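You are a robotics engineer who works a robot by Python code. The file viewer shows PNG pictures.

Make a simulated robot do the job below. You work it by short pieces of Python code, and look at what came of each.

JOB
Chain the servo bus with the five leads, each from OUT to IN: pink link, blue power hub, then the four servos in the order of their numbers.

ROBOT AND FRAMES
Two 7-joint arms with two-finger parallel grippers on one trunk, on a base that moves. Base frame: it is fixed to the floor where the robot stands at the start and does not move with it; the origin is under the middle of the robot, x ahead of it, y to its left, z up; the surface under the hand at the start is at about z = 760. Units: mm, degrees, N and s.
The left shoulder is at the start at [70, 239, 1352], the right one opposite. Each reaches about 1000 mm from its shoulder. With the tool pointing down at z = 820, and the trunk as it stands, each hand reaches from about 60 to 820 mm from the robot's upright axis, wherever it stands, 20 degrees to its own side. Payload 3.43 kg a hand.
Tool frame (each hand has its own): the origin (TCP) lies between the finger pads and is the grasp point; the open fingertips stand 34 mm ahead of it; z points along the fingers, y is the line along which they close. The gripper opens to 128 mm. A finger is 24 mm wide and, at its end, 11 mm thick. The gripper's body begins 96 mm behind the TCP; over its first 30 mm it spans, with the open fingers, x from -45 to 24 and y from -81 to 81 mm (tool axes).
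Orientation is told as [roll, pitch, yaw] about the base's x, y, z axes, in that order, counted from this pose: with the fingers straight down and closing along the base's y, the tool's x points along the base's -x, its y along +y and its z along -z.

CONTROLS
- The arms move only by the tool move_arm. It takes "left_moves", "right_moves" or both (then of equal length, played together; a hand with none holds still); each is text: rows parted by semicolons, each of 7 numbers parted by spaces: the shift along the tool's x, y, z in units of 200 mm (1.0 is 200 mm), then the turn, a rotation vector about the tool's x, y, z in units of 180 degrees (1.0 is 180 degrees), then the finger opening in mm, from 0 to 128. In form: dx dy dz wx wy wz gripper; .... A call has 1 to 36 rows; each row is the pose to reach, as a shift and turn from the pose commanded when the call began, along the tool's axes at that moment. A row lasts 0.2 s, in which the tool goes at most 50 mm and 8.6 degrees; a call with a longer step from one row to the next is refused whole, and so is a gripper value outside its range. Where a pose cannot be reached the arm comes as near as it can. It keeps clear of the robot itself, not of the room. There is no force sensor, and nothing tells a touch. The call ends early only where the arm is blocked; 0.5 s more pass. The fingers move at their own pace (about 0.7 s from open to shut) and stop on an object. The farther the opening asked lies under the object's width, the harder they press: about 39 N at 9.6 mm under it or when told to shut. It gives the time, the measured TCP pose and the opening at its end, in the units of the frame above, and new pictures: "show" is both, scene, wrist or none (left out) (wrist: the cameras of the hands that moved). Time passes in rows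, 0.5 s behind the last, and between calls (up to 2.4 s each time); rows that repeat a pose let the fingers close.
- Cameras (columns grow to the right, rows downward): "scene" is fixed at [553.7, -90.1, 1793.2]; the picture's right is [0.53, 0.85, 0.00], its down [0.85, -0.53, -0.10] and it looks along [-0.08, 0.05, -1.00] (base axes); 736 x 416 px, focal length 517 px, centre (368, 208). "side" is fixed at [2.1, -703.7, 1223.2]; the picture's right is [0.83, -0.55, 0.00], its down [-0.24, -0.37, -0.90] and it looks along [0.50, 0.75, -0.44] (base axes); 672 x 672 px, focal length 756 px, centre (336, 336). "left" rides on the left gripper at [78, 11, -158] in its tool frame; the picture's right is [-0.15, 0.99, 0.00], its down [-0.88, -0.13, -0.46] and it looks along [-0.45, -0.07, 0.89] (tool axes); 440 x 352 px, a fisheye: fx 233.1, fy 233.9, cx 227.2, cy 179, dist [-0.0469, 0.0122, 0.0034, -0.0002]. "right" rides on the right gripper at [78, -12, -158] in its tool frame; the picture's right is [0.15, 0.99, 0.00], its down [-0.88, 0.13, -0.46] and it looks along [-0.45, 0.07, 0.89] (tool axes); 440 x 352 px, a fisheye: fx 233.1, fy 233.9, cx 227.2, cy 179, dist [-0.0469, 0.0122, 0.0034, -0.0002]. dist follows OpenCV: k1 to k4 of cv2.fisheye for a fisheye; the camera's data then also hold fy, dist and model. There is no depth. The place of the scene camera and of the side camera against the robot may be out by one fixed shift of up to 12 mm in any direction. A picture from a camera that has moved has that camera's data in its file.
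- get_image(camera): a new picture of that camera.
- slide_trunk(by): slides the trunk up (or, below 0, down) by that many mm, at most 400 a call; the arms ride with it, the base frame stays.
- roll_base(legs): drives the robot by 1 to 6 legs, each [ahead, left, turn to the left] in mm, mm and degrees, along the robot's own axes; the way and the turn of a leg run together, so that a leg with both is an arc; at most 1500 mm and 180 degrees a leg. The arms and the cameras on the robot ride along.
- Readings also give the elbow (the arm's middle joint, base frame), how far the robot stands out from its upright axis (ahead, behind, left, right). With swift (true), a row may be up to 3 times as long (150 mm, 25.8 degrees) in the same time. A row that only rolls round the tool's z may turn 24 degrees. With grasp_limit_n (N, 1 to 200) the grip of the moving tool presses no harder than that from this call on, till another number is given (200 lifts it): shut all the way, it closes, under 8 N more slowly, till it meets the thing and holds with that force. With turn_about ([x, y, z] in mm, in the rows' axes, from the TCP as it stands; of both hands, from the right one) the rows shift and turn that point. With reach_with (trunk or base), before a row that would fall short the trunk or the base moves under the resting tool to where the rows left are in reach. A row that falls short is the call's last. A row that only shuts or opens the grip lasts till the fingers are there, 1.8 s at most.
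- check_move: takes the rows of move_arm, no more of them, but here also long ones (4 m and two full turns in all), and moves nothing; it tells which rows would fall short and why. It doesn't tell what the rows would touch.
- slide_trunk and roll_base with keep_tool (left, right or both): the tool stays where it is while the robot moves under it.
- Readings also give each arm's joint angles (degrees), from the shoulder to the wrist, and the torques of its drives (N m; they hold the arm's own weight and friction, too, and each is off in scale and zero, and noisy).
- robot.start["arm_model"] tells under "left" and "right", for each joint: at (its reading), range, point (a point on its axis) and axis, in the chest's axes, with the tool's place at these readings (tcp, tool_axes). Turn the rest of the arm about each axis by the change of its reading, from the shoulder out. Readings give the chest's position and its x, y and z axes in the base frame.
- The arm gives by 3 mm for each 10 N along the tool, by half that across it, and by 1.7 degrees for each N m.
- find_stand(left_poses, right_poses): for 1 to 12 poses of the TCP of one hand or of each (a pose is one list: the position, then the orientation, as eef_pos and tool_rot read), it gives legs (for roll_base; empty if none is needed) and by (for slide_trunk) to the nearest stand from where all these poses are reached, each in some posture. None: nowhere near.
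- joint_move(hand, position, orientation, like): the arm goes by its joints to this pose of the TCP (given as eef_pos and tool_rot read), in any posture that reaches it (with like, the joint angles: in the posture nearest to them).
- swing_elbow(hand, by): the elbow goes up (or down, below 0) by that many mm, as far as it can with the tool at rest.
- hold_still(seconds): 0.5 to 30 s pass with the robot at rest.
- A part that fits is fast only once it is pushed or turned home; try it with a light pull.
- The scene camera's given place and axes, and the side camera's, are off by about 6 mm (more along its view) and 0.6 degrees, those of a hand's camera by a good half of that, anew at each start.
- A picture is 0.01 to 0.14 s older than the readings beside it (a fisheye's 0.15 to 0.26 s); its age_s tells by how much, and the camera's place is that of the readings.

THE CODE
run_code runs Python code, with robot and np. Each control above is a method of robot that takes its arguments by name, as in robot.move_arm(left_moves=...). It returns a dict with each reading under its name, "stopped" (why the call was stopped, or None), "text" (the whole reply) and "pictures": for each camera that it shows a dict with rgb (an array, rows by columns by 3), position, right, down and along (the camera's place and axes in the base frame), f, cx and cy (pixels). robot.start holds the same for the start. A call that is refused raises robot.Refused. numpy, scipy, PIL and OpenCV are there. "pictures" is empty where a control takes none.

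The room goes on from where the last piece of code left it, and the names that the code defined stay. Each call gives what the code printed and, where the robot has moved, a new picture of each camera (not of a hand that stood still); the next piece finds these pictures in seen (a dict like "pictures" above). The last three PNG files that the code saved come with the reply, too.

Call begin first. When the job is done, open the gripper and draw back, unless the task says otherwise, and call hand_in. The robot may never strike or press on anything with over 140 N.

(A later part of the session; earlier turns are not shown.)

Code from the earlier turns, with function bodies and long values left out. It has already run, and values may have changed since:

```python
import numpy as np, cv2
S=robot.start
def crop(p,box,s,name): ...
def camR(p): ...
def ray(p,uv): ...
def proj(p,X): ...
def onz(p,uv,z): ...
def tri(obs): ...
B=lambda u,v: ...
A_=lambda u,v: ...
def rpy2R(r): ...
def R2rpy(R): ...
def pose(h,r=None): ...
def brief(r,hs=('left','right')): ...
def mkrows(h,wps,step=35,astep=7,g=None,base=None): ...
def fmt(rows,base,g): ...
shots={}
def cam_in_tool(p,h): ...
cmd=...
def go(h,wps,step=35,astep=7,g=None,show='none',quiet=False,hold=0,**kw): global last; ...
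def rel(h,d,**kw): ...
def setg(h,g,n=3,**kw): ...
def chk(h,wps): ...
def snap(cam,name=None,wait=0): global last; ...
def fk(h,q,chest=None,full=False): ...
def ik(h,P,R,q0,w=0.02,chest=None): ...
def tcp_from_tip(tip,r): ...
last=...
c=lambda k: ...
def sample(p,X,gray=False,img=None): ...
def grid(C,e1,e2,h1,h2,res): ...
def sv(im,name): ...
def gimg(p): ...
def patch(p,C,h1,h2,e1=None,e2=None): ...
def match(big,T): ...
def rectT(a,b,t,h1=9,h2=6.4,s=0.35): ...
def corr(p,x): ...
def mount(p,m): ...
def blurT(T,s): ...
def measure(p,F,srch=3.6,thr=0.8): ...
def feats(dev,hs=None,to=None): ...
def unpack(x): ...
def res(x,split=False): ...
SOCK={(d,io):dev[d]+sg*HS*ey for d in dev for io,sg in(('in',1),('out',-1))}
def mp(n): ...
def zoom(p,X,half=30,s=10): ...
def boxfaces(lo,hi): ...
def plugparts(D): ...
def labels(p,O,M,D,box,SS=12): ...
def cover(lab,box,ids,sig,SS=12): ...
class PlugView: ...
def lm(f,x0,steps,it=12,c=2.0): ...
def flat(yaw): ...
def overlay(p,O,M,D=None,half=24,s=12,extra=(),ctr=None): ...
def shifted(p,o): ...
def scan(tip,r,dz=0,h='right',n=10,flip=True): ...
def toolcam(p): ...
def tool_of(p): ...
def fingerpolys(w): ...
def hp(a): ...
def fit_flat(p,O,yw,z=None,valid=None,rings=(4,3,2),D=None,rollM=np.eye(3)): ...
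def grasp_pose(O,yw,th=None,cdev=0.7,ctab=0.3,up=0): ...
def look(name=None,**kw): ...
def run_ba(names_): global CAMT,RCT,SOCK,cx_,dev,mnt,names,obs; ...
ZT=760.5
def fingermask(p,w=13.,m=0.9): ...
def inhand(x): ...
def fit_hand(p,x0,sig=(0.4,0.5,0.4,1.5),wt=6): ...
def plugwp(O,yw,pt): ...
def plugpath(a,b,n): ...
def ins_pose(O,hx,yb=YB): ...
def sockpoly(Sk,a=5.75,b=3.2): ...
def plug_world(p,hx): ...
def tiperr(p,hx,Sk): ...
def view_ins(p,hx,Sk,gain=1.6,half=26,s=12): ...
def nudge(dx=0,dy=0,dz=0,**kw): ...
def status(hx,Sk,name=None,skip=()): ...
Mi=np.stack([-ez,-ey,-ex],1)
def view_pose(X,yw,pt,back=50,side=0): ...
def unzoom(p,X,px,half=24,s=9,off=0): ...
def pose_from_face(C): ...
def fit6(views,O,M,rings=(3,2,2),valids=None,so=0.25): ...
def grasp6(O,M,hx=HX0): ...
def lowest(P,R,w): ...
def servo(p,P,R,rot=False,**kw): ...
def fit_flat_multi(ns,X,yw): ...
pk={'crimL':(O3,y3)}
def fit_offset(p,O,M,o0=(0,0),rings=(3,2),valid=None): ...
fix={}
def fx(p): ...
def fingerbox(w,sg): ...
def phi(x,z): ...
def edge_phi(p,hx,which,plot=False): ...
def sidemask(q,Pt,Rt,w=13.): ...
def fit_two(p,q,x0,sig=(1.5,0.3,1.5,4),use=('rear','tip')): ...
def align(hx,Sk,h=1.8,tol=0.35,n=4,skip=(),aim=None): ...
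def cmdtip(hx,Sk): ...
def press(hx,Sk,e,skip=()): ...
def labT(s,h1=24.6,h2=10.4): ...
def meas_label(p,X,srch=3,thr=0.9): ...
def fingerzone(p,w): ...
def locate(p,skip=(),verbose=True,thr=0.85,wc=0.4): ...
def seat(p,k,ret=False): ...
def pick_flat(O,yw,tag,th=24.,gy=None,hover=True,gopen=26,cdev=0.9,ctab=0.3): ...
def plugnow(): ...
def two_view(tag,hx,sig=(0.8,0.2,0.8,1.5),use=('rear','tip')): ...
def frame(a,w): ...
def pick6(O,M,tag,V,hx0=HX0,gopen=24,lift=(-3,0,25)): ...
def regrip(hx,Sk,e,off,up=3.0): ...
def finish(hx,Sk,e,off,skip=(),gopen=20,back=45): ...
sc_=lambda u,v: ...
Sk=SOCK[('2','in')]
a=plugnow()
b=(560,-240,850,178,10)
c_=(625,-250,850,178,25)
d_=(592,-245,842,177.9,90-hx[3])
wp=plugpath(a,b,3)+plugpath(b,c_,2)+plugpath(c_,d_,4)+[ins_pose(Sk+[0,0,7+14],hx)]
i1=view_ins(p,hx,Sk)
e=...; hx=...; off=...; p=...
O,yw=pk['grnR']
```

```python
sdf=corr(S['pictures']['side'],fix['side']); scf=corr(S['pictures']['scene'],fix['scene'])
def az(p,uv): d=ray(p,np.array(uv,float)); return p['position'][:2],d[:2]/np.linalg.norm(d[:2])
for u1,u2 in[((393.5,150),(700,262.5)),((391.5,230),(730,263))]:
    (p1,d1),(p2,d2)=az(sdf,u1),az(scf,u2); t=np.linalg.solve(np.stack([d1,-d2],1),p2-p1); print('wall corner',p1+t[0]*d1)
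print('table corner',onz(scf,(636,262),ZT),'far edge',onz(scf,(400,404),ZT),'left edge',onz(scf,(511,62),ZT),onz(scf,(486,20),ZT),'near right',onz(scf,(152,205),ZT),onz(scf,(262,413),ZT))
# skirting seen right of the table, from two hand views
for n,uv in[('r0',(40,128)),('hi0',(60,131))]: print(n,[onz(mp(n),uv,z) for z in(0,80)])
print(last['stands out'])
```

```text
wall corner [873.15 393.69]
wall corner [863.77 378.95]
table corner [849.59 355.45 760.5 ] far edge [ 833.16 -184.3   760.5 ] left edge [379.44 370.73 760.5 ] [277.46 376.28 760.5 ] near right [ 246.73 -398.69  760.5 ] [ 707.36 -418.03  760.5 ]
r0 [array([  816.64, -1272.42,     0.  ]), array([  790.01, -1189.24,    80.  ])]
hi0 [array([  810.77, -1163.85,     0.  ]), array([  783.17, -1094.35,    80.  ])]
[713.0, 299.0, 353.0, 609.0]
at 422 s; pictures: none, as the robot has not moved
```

```python
go('right',[((480,-220,920),(0,30,178)),((480,-200,1020),(0,0,150))],g=30)
c0_=np.array(last['chest position']); r=robot.slide_trunk(by=-100); last=r; print(r['stopped'],r['chest position'],r['trunk travel left (down, up)'],r['right_eef_pos'],r['left_eef_pos'])
for h_ in('left','right'): cmd[h_]=(cmd[h_][0]+[0,0,-100],cmd[h_][1])
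O,yw=pk['grnR']; P,R=grasp_pose(O,-80,up=150)
wp=[((500,-200,940),(0,0,60)),((560,-190,960),(0,-10,-30)),((660,-170,960),(0,-20,-70)),(P,R),grasp_pose(O,-80,up=70)]
r=chk('right',wp+[grasp_pose(O,-80)])
if 'every row' in r['text']:
    r=go('right',wp[:4],astep=8); print(r['stands out'])
```

```text
right cmd [ 480. -200. 1020.] [  0.   0. 150.] err [ 0.7 -0.5 -0.3] [-0.  -0.   0.1] w 29.9 J [62, 44, -70, 125, 73, -101, -74] elb [365, -516, 1206]
None [4.8, -1.5, 1250.8] [-732.0, 208.0] [480.0, -201.4, 919.2] [652.0, 288.0, 1001.7]
right hand would fall short: row 8, 9, 10, 11, 12, 13 (row 8: joint 7 at its end (1 is at the shoulder); short by 4.0 mm and 80.0 degrees; another posture of the arm reaches the last pose; with reach_with the robot looks for a place from which the rows are in reach)
at 427 s; pictures: scene, right, left, side
```

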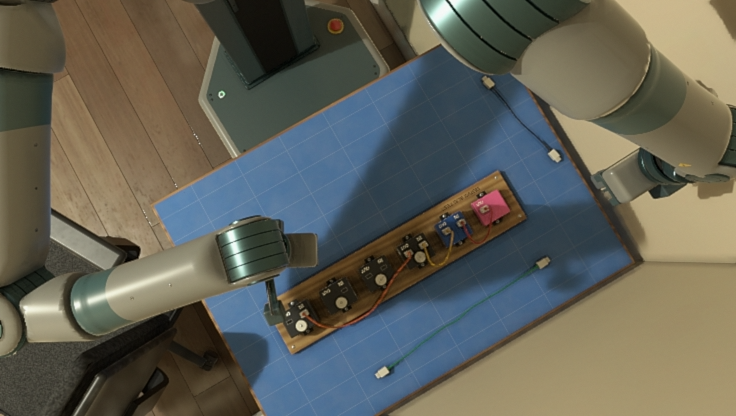

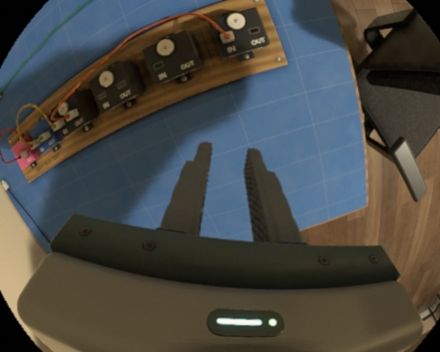

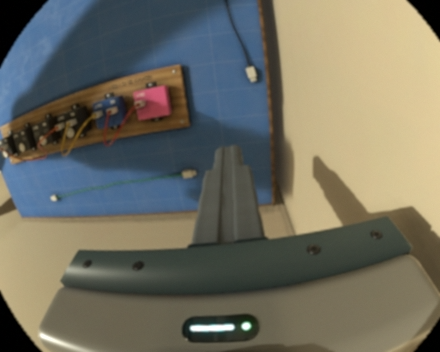

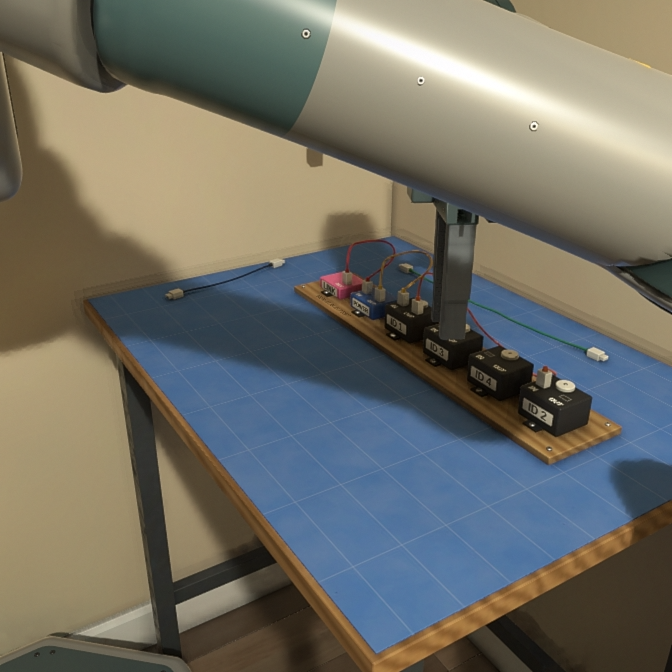

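```python
r=chk('right',wp[:1]+[((520,-195,950),(0,-3,20))])
go('right',wp[:1]+[((520,-195,950),(0,-3,20))],astep=8)
r=chk('right',wp[1:]+[grasp_pose(O,-80)])
if 'every row' in r['text']:
    r=go('right',wp[1:4],astep=8); print(r['stands out'])
```

```text
every row is in reach
right cmd [ 520. -195.  950.] [ 0. -3. 20.] err [ 1.  -0.6 -1.8] [ 0.19  0.07 -0.19] w 29.9 J [65, 43, -68, 121, 74, -100, 53] elb [380, -510, 1120]
every row is in reach
right cmd [ 757.9  -163.24  946.74] [  0. -24. -80.] err [2.3  0.64 0.06] [ 0.  -0.   0.2] w 29.9 J [83, 12, -91, 61, 66, -99, 128] elb [491, -295, 1202]
[821.0, 299.0, 353.0, 373.0]
at 435 s; pictures: scene, right, side
```

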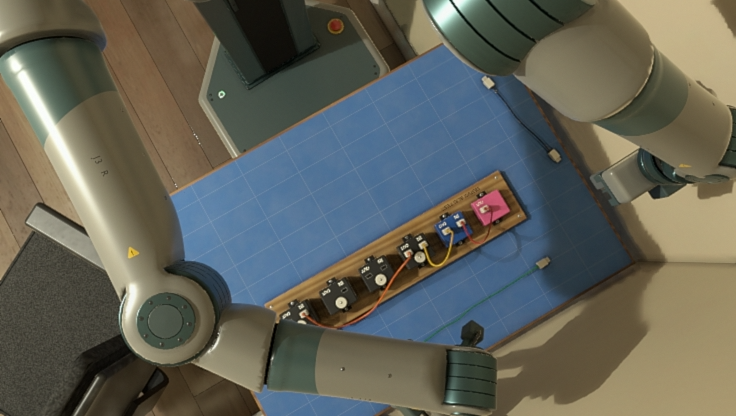

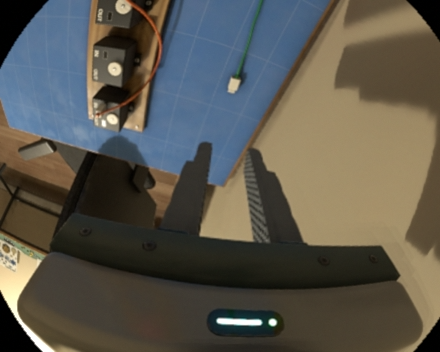

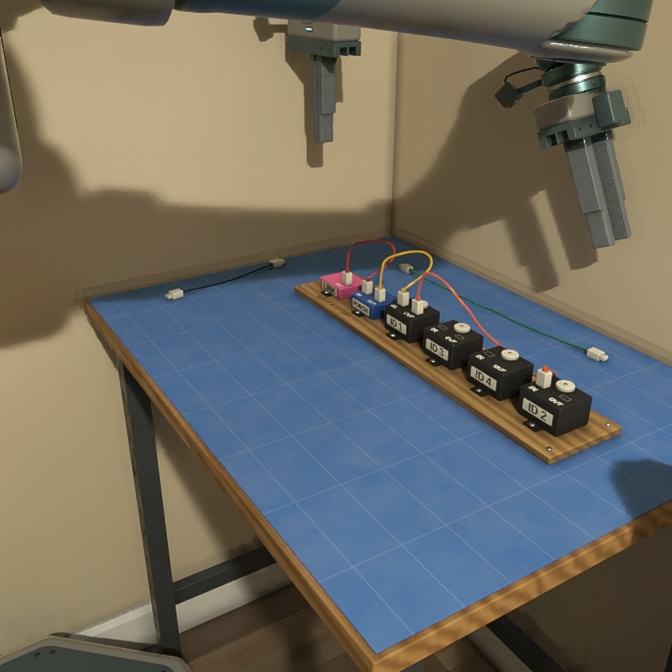

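```python
go('right',[grasp_pose(O,-83,up=70)],step=20)
hx=pick_flat(O,yw,'g1_',gy=-83); print(last['stands out'])
```

```text
right cmd [ 759.22 -163.04  866.74] [  0. -24. -83.] err [ 1.28 -0.56 -1.24] [0.3  0.04 0.1 ] w 29.9 J [76, 9, -91, 53, 62, -94, 129] elb [484, -276, 1154]
right cmd [ 759.22 -163.04  831.74] [  0. -24. -83.] err [ 0.78 -1.06 -0.24] [0.29 0.13 0.06] w 31.8 J [74, 8, -93, 49, 62, -90, 128] elb [483, -266, 1135]
 locate n=2 rms 0.03 [-0.04  0.27 -0.35  0.05 -0.02  0.  ] tool-cmd [ 0.08 -0.6  -0.56] [0.17 0.08 0.03]
plug [ 762.99 -187.68  765.4 ] -87.8123518631663 0.7046227965462827
right cmd [ 759.78 -161.58  801.3 ] [  0. -24. -83.] err [-0.18 -0.72 -1.1 ] [ 0.16  0.3  -0.02] w 25.6 J [72, 6, -93, 44, 60, -87, 126] elb [480, -249, 1123]
 locate n=2 rms 0.03 [-0.   -0.78 -0.23  0.02 -0.01  0.03] tool-cmd [-0.05 -1.58 -0.75] [0.15 0.13 0.02]
plug [ 763.22 -188.1   765.4 ] -87.68750231351977 0.9507101005544243
right cmd [ 760.13 -161.03  797.49] [  0. -24. -83.] err [ 0.57 -0.87  0.21] [0.  0.  0.1] w 21.4 J [71, 5, -93, 43, 60, -87, 126] elb [476, -250, 1120]
 locate n=1 rms 0.01 [ 0.06 -0.32  0.29 -0.02  0.01  0.02] tool-cmd [ 0.52 -0.85 -0.09] [0.   0.01 0.05]
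plug [ 763.52 -187.48  765.4 ] -87.35322764737819 1.2101310315593503 target-tool [-0.27 -0.1  -0.66]
right cmd [ 759.87 -161.13  796.84] [  0. -24. -83.] err [ 0.53 -0.37 -0.74] [-0.01  0.09  0.16] w 11.9 J [71, 5, -93, 43, 60, -87, 126] elb [475, -246, 1118]
 locate n=1 rms 0.01 [ 0.44 -0.28 -0.27  0.   -0.03  0.03] tool-cmd [ 0.39 -0.76 -0.25] [0.   0.04 0.05]
hand prior [-10.88  -0.05  38.98  23.99]
 locate n=2 rms 0.02 [ 0.1  -0.56 -0.1  -0.02 -0.01  0.02] tool-cmd [ 0.24 -1.82 -0.75] [0.   0.07 0.08]
fit_two [-11.22  -0.05  39.02  24.68   0.     0.  ] edges {'rear': array([-19.7 , -19.62,  35.08]), 'tip': array([-25.49, -25.49,  78.95])} [ 1.27 -1.14 -0.56  0.    0.1   0.98  0.    0.  ]
[823.0, 299.0, 353.0, 334.0]
at 446 s; pictures: scene, right, side, a.png
```

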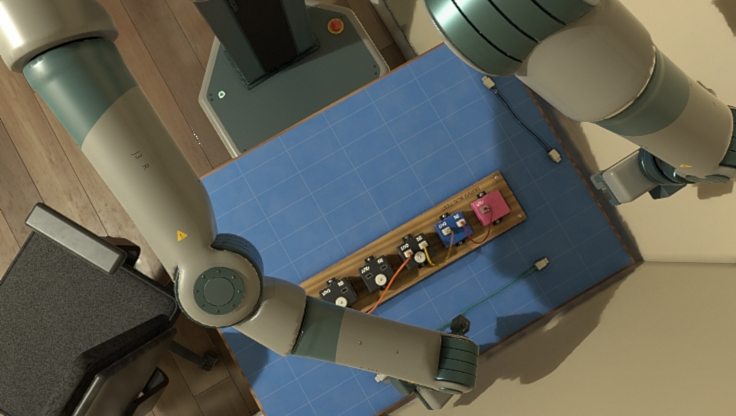

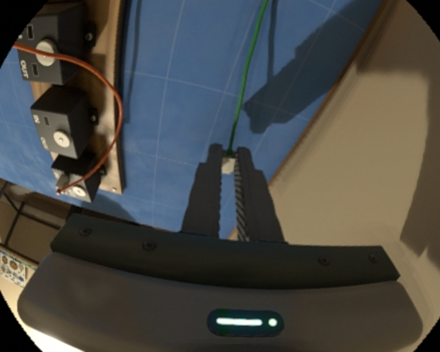

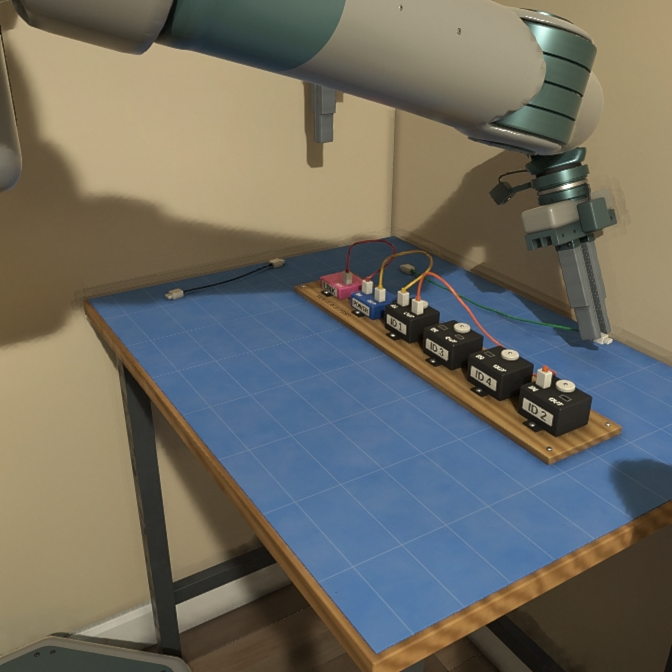

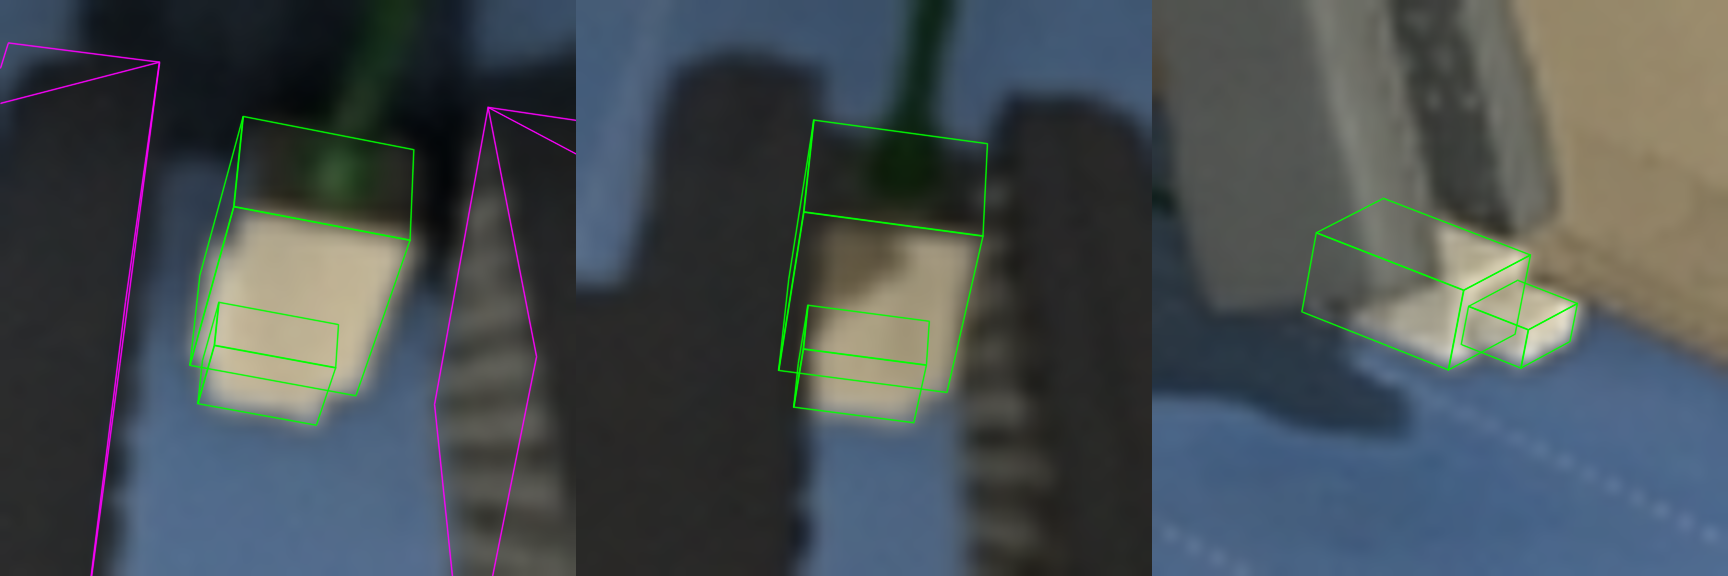

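```python
a=plugnow(); a[3]-=360; print(a)
b=(715,-225,890,-70,-24); c_=(700,-245,900,20,-24); d_=(690,-255,900,80,-20)
wp=plugpath(a,b,3)+plugpath(b,c_,5)+plugpath(c_,d_,4); r=chk('right',wp)
if 'every row' in r['text']: r=go('right',wp,astep=6,step=20); print(r['stands out'])
p=snap('side',wait=0.5); crop(p,(372,150,672,450),3,'a.png')
```

```text
[ 763.   -187.06  790.76  -83.    -24.  ]
every row is in reach
right cmd [ 685.8  -278.52  932.83] [  0. -20.  80.] err [ 0.5  -2.08  0.57] [-0.05  0.3   0.1 ] w 11.8 J [84, 47, -96, 83, 102, -65, -48] elb [383, -531, 1220]
[749.0, 299.0, 352.0, 608.0]
at 456 s; pictures: scene, right, side, a.png
```

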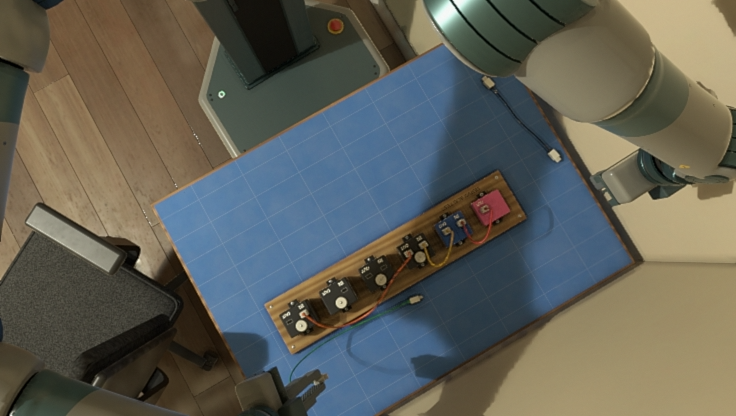

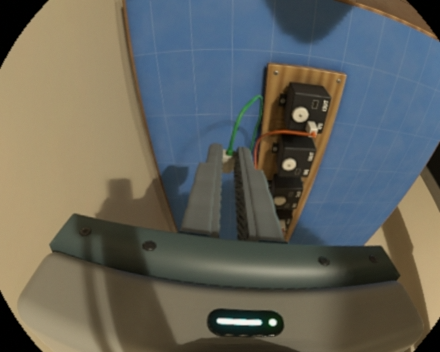

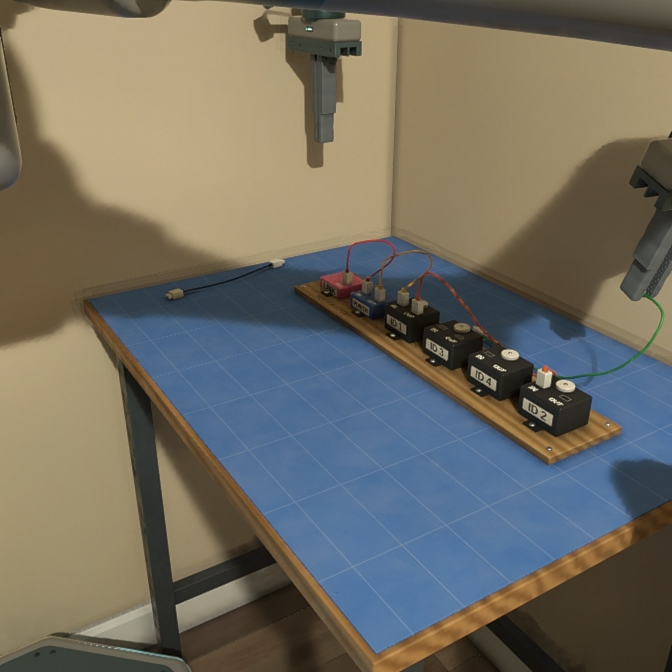

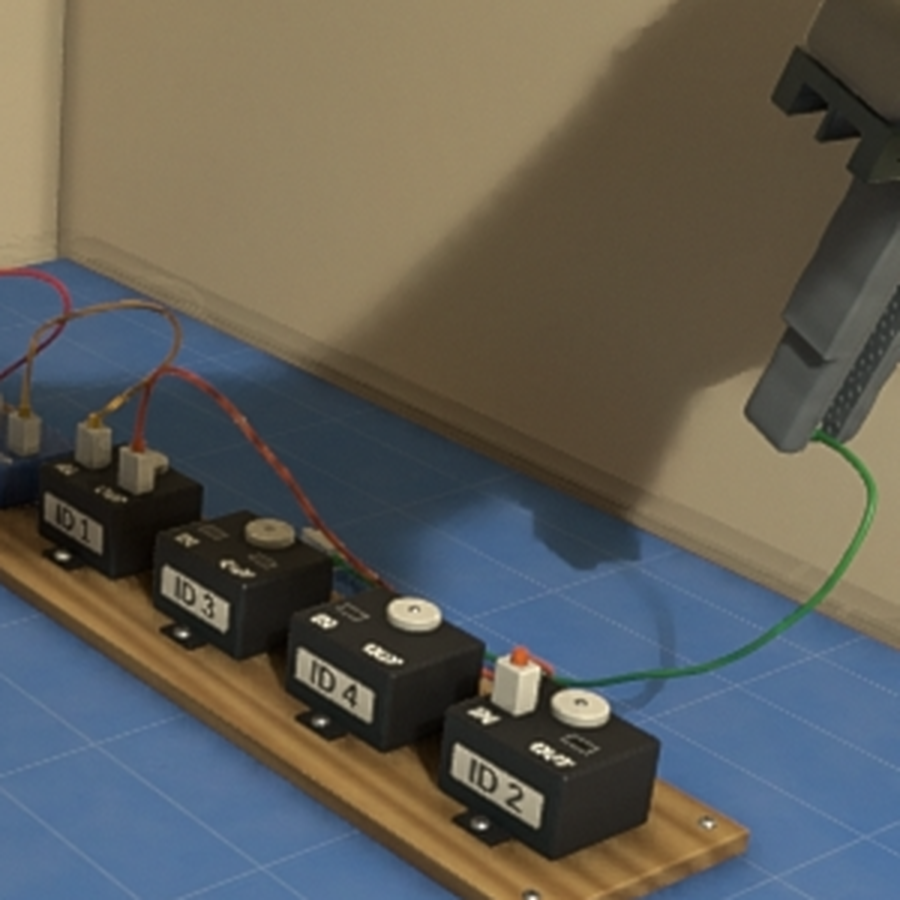

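```python
a=plugnow(); b=(685,-240,880,130,-8); c_=(675,-240,865,178,10)
wp=plugpath(a,b,3)+plugpath(b,c_,3); r=chk('right',wp)
if 'every row' in r['text']: r=go('right',wp,astep=6,step=20); print(r['stands out'])
h=two_view('g1f',hx,sig=(0.8,0.2,0.6,1.5))
```

```text
every row is in reach
right cmd [ 679.27 -240.2   905.37] [  0.  10. 178.] err [-0.67 -0.5   0.13] [ 0.3  -0.01 -0.05] w 11.9 J [86, 39, -103, 93, 77, -69, -120] elb [421, -487, 1232]
[748.0, 299.0, 353.0, 568.0]
 locate n=3 rms 0.04 [ 0.13 -0.61  0.05 -0.02 -0.01  0.03] tool-cmd [-0.37 -1.15 -0.16] [ 0.21 -0.05  0.01]
fit_two [-12.96   0.27  38.62  12.31   0.4    0.15] edges {'rear': array([-19.67, -19.67,  58.27]), 'tip': array([-26.58, -26.03,  31.4 ])} [-0.63  7.73 -2.17  1.59 -0.67 -8.24  1.99  0.75]
at 460 s; pictures: scene, right, side, a.png
```

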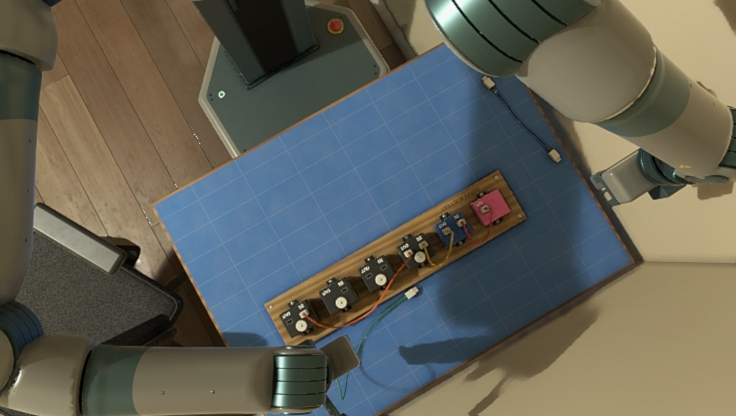

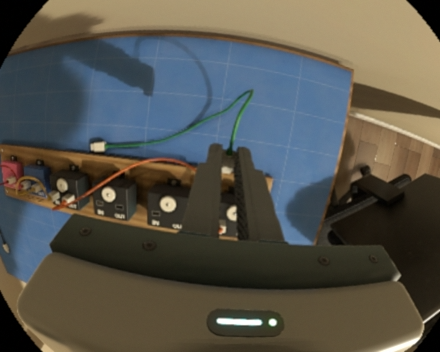

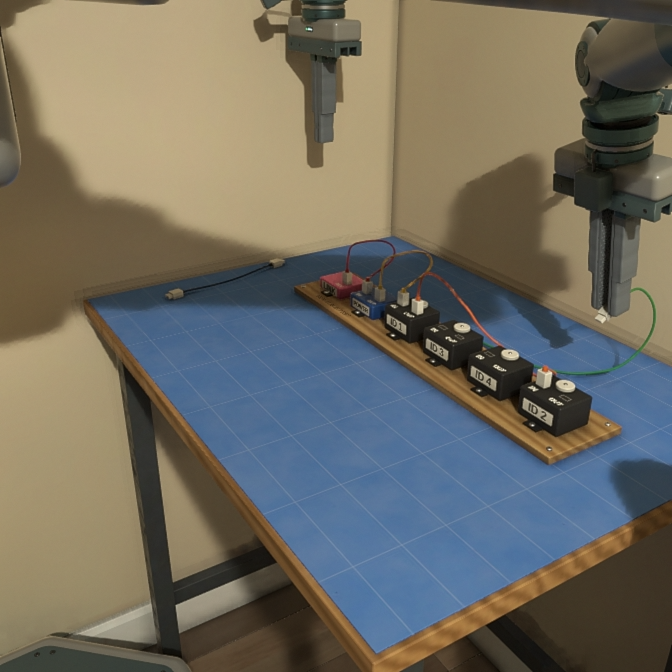

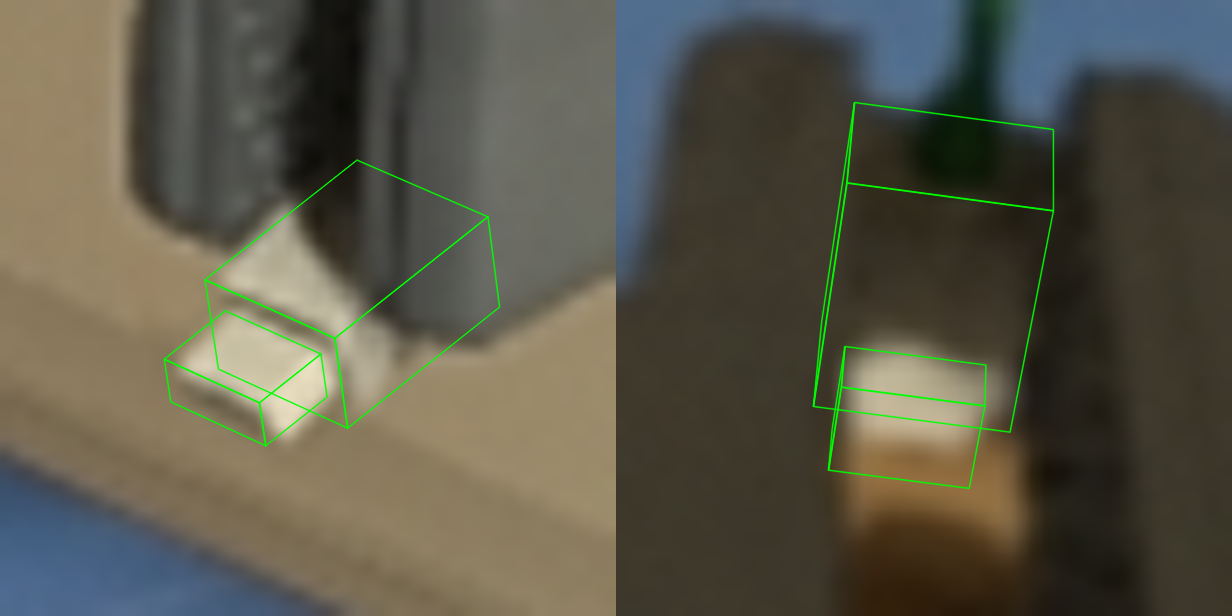

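```python
h1=fit_two(shots['g1fL'],fx(shots['g1fs']),hx,sig=(0.8,0.2,0.6,1.0),use=('rear',))
h2=fit_two(shots['g1_eL'],fx(shots['g1_s']),hx,sig=(0.8,0.2,0.6,1.0))
print(hx,h1,h2)
O,M=plug_world(shots['g1fL'],h1)
sv(np.hstack([overlay(fx(shots['g1fs']),O,M,half=22,s=14),overlay(shots['g1fL'],O,M,half=22,s=14)]),'a.png')
```

```text
fit_two [-11.66  -0.03  38.96  21.77   0.07   0.03] edges {'rear': array([-19.67, -19.64,  59.88])} [ 0.6  -0.55  0.1  -0.1  -2.91  0.34  0.13]
fit_two [-11.09  -0.06  38.71  25.25  -0.02  -0.07] edges {'rear': array([-19.7 , -19.64,  35.13]), 'tip': array([-25.49, -25.48,  79.05])} [ 0.87 -0.98  0.16 -0.04 -0.51  0.57 -0.12 -0.34]
[-11.22  -0.05  39.02  24.68] [-11.66  -0.03  38.96  21.77] [-11.09  -0.06  38.71  25.25]
at 460 s; pictures: a.png
```

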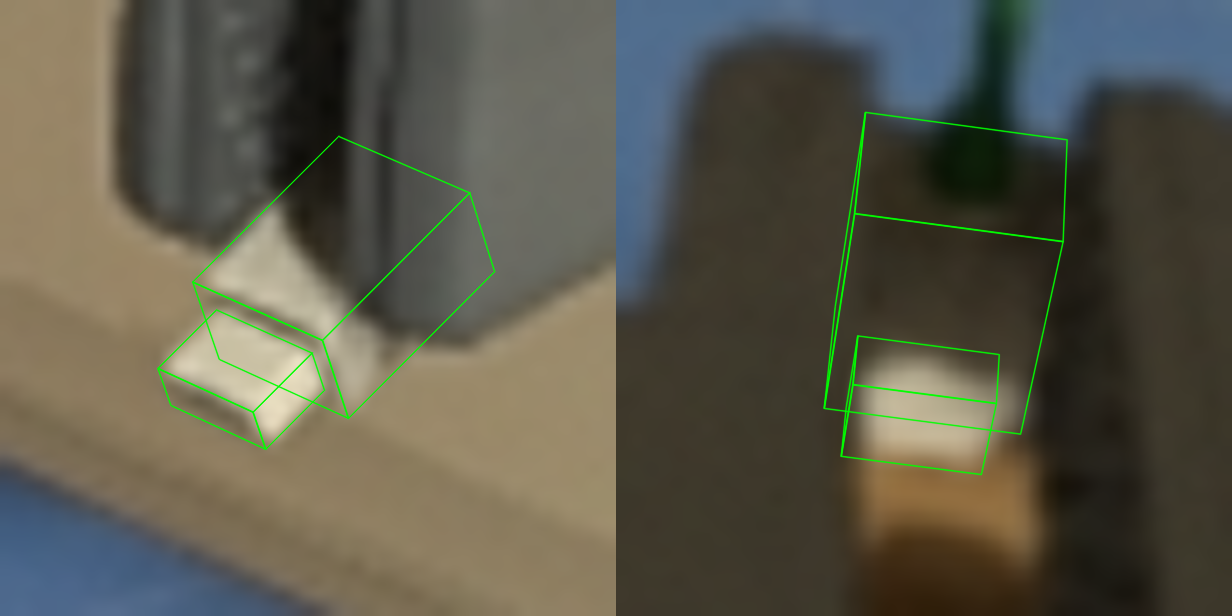

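```python
hx=np.array([-11.15,-0.05,38.85,24.6]); Sk=SOCK[('2','out')]; AIM=np.array([0.6,0.3])
go('right',plugpath(plugnow(),(640,-265,862,178,20),2),step=15)
r=robot.slide_trunk(by=100,keep_tool='right'); last=r; print(r['stopped'],r['chest position'],r['right_eef_pos'],r['right_tool_rot'],cmd['right'][0],r['left_eef_pos'],r['right_elbow'])
cmd['left']=(cmd['left'][0]+[0,0,100],cmd['left'][1]); cmd['right']=pose('right')
wp=plugpath(plugnow(),(592,-277,842,177.9,90-hx[3]),4)+[ins_pose(Sk+[0,0,7+14],hx)]; r=chk('right',wp)
go('right',wp,step=15,astep=6)
p,e=status(hx,Sk); i1=view_ins(p,hx,Sk)
p,e=align(hx,Sk)
sv(np.hstack([i1,view_ins(p,hx,Sk)]),'a.png')
```

```text
right cmd [ 637.19 -264.95  902.32] [  0.  20. 178.] err [ 0.41 -0.05 -0.12] [0.1  0.1  0.03] w 11.8 J [85, 48, -105, 109, 60, -66, -108] elb [382, -536, 1225]
None [6.2, -2.2, 1358.6] [638.9, -266.0, 901.1] [-0.1, 19.8, 178.0] [ 637.19 -264.95  902.32] [651.5, 288.2, 1099.1] [386.0, -515.5, 1275.8]
every row is in reach
right cmd [ 554.75 -274.41  854.16] [  0.   65.4 177.9] err [-2.15 -1.09 -0.56] [-0.05 -0.3  -0.09] w 11.8 J [46, 49, -108, 112, -34, -75, -64] elb [283, -541, 1142]
tip [-0.93 -0.74 14.24] cmdtip [ 0.  0. 14.] n 4 drot [-0.03 -0.28  0.03] tq [16.04, 7.04, 6.65, 4.23, -1.0, -0.62, 0.11] w 11.8
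tip [-0.87 -0.62 14.36] cmdtip [ 0.  0. 14.] n 4 drot [-0.02 -0.28  0.03] tq [15.49, 7.28, 6.62, 3.62, -1.01, -0.5, 0.1] w 11.8
tip [0.8  0.95 1.95] cmdtip [1.47 0.92 1.44] n 3 drot [-0.02 -0.29 -0.04] tq [15.9, 7.68, 6.52, 3.69, -0.97, -0.55, 0.14] w 11.8
tip [ 0.54 -0.43  1.45] cmdtip [1.3  0.4  1.29] n 3 drot [ 0.01 -0.28 -0.04] tq [15.0, 7.0, 6.86, 3.63, -0.98, -0.57, 0.12] w 11.8
tip [0.32 0.79 2.17] cmdtip [1.35 0.98 1.64] n 3 drot [-0.01 -0.3  -0.04] tq [15.52, 6.84, 6.38, 3.64, -0.99, -0.54, 0.14] w 11.8
at 471 s; pictures: scene, right, left, side, a.png
```

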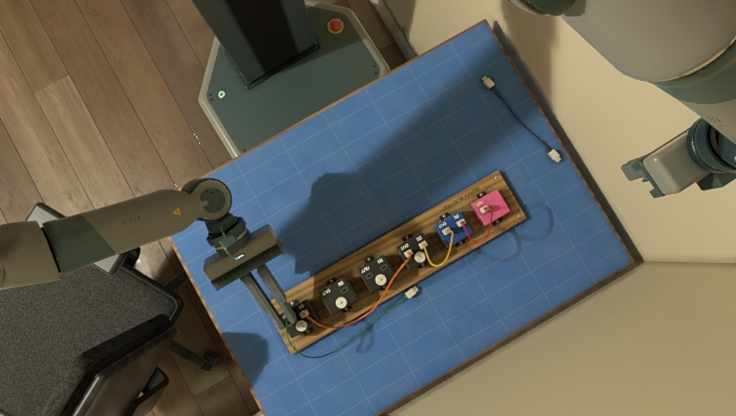

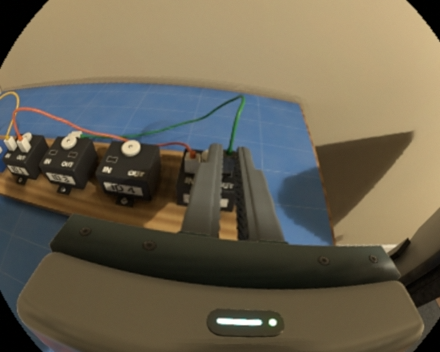

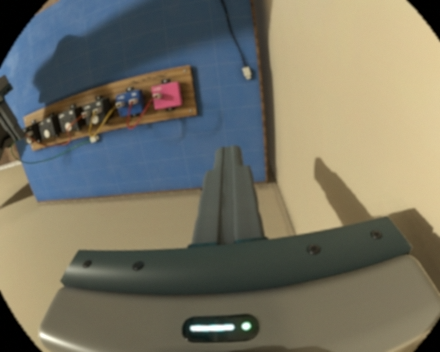

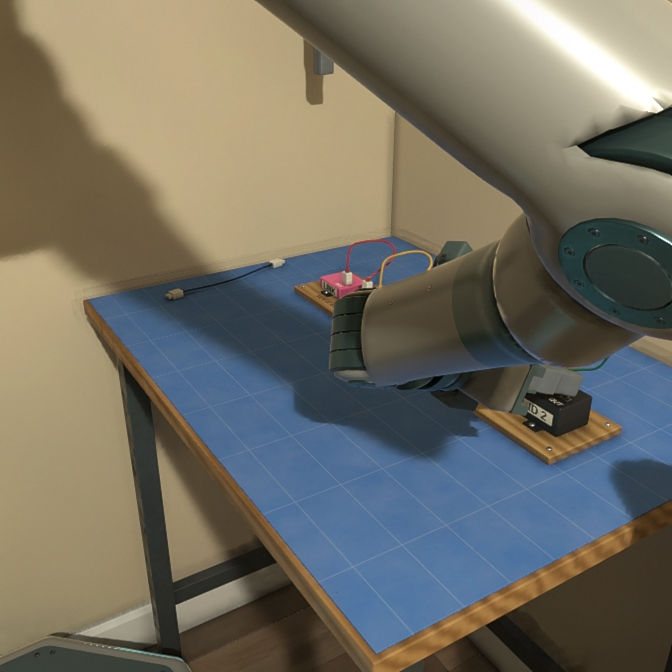

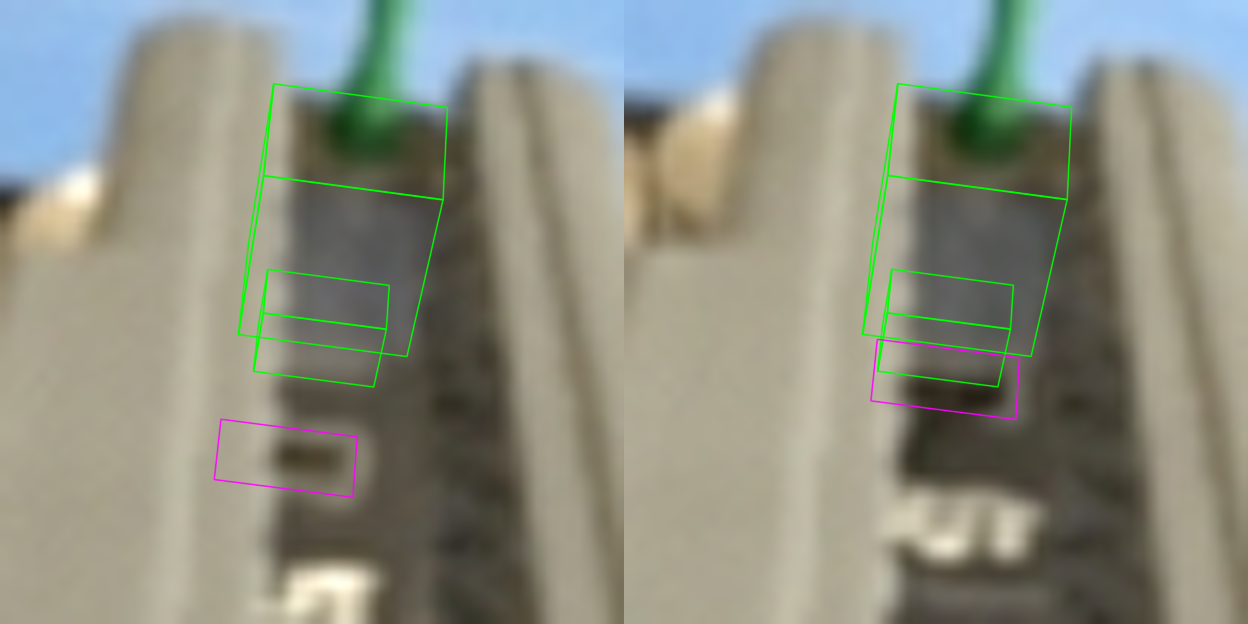

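```python
nudge(dx=0.2,dy=-0.25); p,e=status(hx,Sk)
ok,p,e,off=press(hx,Sk,e)
if ok:
    p=finish(hx,Sk,e,off); print(seat(p,('2','out')))
    sv(np.hstack([overlay(p,Sk,Mi,half=26),zoom(p,Sk+[0,0,5],26,12)]),'a.png')
else: sv(view_ins(p,hx,Sk),'a.png')
```

```text
tip [1.84 0.94 1.85] cmdtip [1.55 0.73 1.64] n 3 drot [ 0.02 -0.3  -0.03] tq [15.78, 7.24, 6.65, 3.84, -0.98, -0.55, 0.13] w 11.8
tip [0.41 1.23 0.33] cmdtip [1.55 0.73 0.04] n 3 drot [ 0.03 -0.18 -0.03] tq [16.65, 7.29, 7.35, 3.74, -1.09, -0.6, 0.1] w 11.8
tip [ 0.15  1.12 -0.15] cmdtip [ 1.55  0.73 -1.56] n 3 drot [ 0.02 -0.17 -0.01] tq [16.55, 6.79, 7.5, 2.82, -1.03, -0.48, 0.14] w 11.8
tip [ 0.16  1.23 -1.04] cmdtip [ 1.55  0.73 -3.16] n 3 drot [ 0.03 -0.32 -0.11] tq [14.62, 6.05, 6.57, 2.41, -0.34, -0.1, 0.1] w 11.8
tip [ 0.29  1.1  -1.32] cmdtip [ 1.55  0.73 -4.76] n 3 drot [-0.03 -0.69 -0.1 ] tq [13.06, 6.16, 5.71, 1.79, 0.03, 0.2, 0.15] w 11.8
tip [ 0.22  0.44 -2.86] cmdtip [ 1.55  0.73 -6.36] n 3 drot [-0.11 -0.54 -0.12] tq [14.46, 6.16, 5.63, 1.79, 0.0, 0.19, 0.09] w 11.8
tip [ 0.58  0.54 -4.18] cmdtip [ 1.55  0.73 -7.96] n 3 drot [ 0.08 -0.61 -0.  ] tq [13.98, 6.24, 5.6, 1.58, 0.11, 0.12, 0.15] w 11.8
tip [ 0.05  0.3  -6.26] cmdtip [ 1.55  0.73 -9.56] n 3 drot [-0.08 -0.72 -0.07] tq [13.28, 5.9, 5.42, 2.11, 0.12, 0.19, 0.17] w 11.8
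tip [ 0.27  0.47 -7.12] cmdtip [  1.55   0.73 -11.16] n 3 drot [-0.13 -0.8  -0.13] tq [12.21, 5.93, 4.76, 2.02, 0.32, 0.37, 0.18] w 11.8
tip [ 0.2   0.41 -7.09] cmdtip [  1.55   0.73 -12.76] n 3 drot [-0.12 -0.91 -0.08] tq [11.91, 6.12, 4.77, 1.22, 0.74, 0.61, 0.14] w 11.8
tip [ 0.16  0.5  -7.31] cmdtip [  1.55   0.73 -14.36] n 3 drot [-0.13 -1.31 -0.2 ] tq [10.57, 5.66, 3.66, 0.43, 1.6, 1.04, 0.18] w 11.8
depth -7.312193993536084 load 6.8360506415936015
tip [ 0.04  0.4  -6.92] cmdtip [ 1.55  0.73 -5.82] n 3 drot [-0.11 -0.05 -0.11] tq [17.38, 6.03, 7.97, 4.11, -1.61, -0.73, 0.15] w 11.8
pull moved it by 0.40
tip [ 0.14  0.46 -7.18] cmdtip [  1.55   0.73 -15.02] n 3 drot [-0.25 -1.42 -0.33] tq [10.38, 4.9, 3.28, 1.08, 1.41, 1.51, 0.16] w 11.8
right cmd [ 515.44 -272.24  854.57] [  0.   65.4 177.9] err [-0.24 -0.86 -0.57] [-0.   0.  -0.1] w 19.5 J [43, 50, -109, 116, -36, -79, -64] elb [266, -546, 1136]
 locate n=2 rms 0.02 [ 0.13 -0.28  0.07 -0.02 -0.01 -0.01] tool-cmd [-0.2  -0.41  0.33] [-0.02 -0.03 -0.09]
[ 0.22 -0.01]
at 490 s; pictures: scene, right, side, a.png
```

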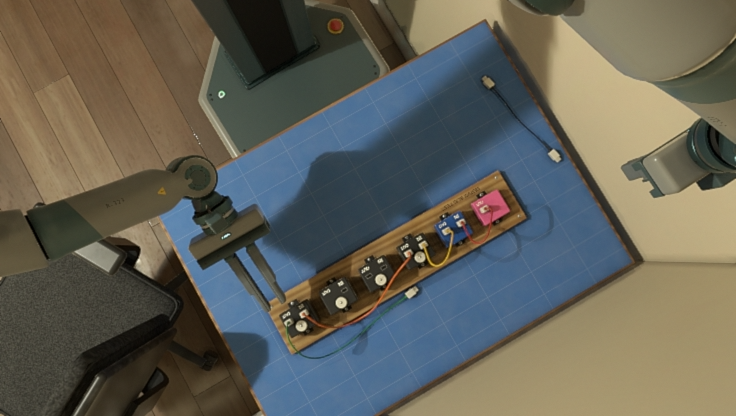

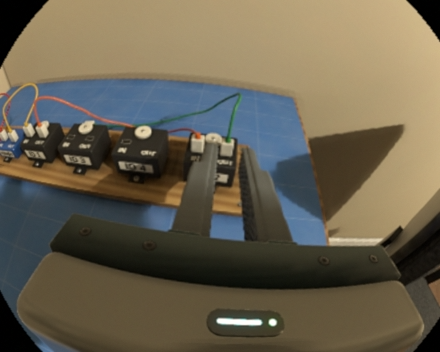

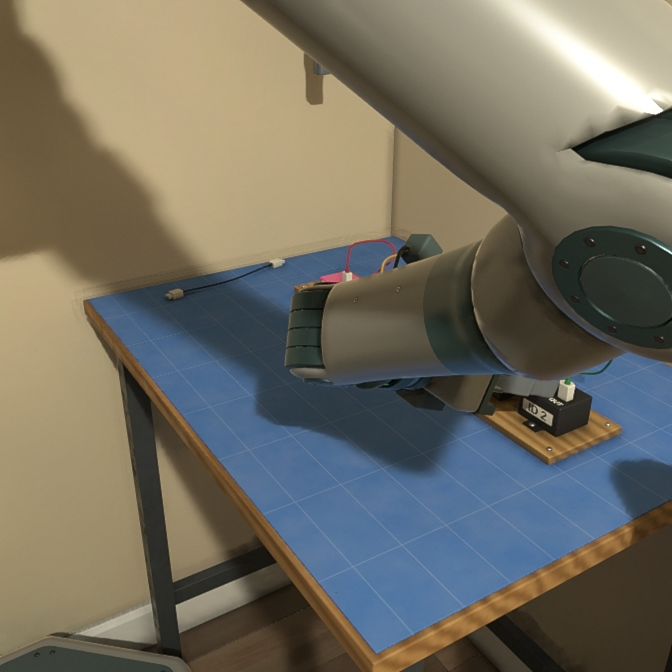

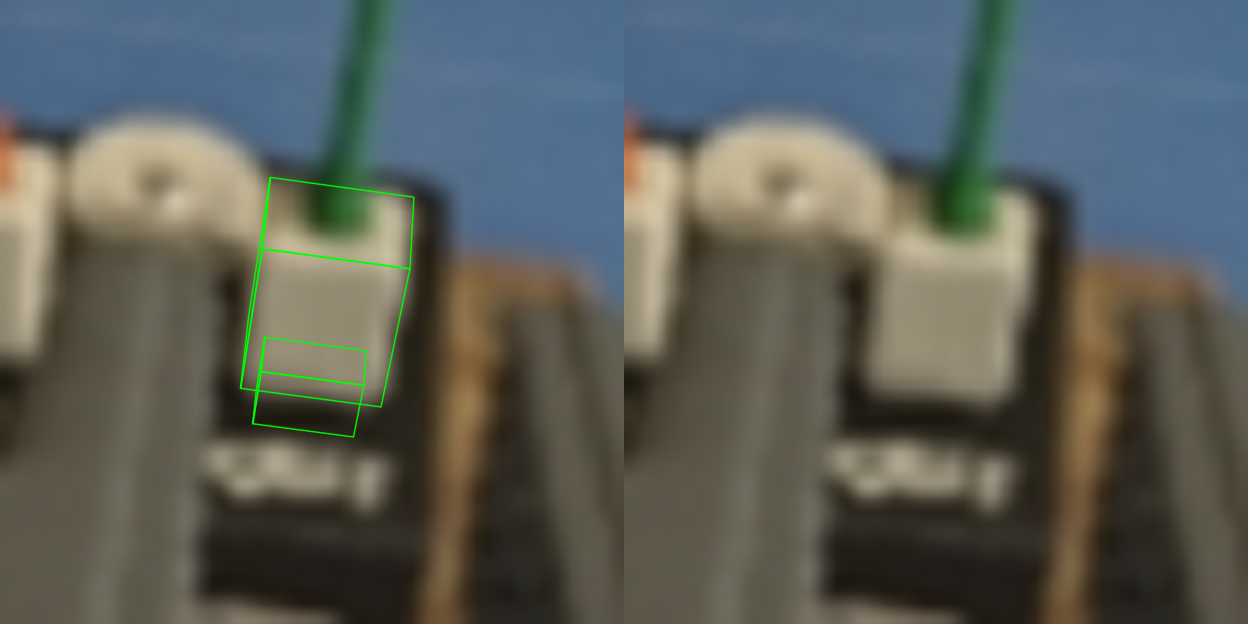

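```python
s_=fx(snap('scene')); X=onz(s_,(412,293),768); print(X)
P,R=grasp_pose(X+7*flat(92)[:,0],92,up=135)
wp=[plugwp((500,-260,900),178,30),((560,-180,960),(0,0,130)),(P+[0,0,25],R),(P,R)]; r=chk('right',wp)
go('right',wp,g=30,astep=8)
p=look('g2_0'); O,yw,e=fit_flat(p,X+7*flat(92)[:,0],92); print(O,yw,e)
q=fx(snap('side'))
sv(np.hstack([overlay(p,O,flat(yw),half=50,s=8),zoom(s_,X,50,8)]),'a.png')
```

```text
[666.44 -51.99 768.  ]
every row is in reach
right cmd [667.08 -70.47 931.74] [  0. -24.  92.] err [-1.68 -0.53  0.86] [-0.1   0.09  0.34] w 29.4 J [62, 26, -74, 79, 81, -70, -46] elb [425, -400, 1180]
 locate n=4 rms 0.05 [-0.54  0.92  0.13  0.11  0.04  0.1 ] tool-cmd [-2.11  1.17  0.8 ] [0.02 0.05 0.31]
[663.58 -46.16 765.4 ] 95.36087940660619 1.1694760040347798
at 495 s; pictures: scene, right, side, a.png
```

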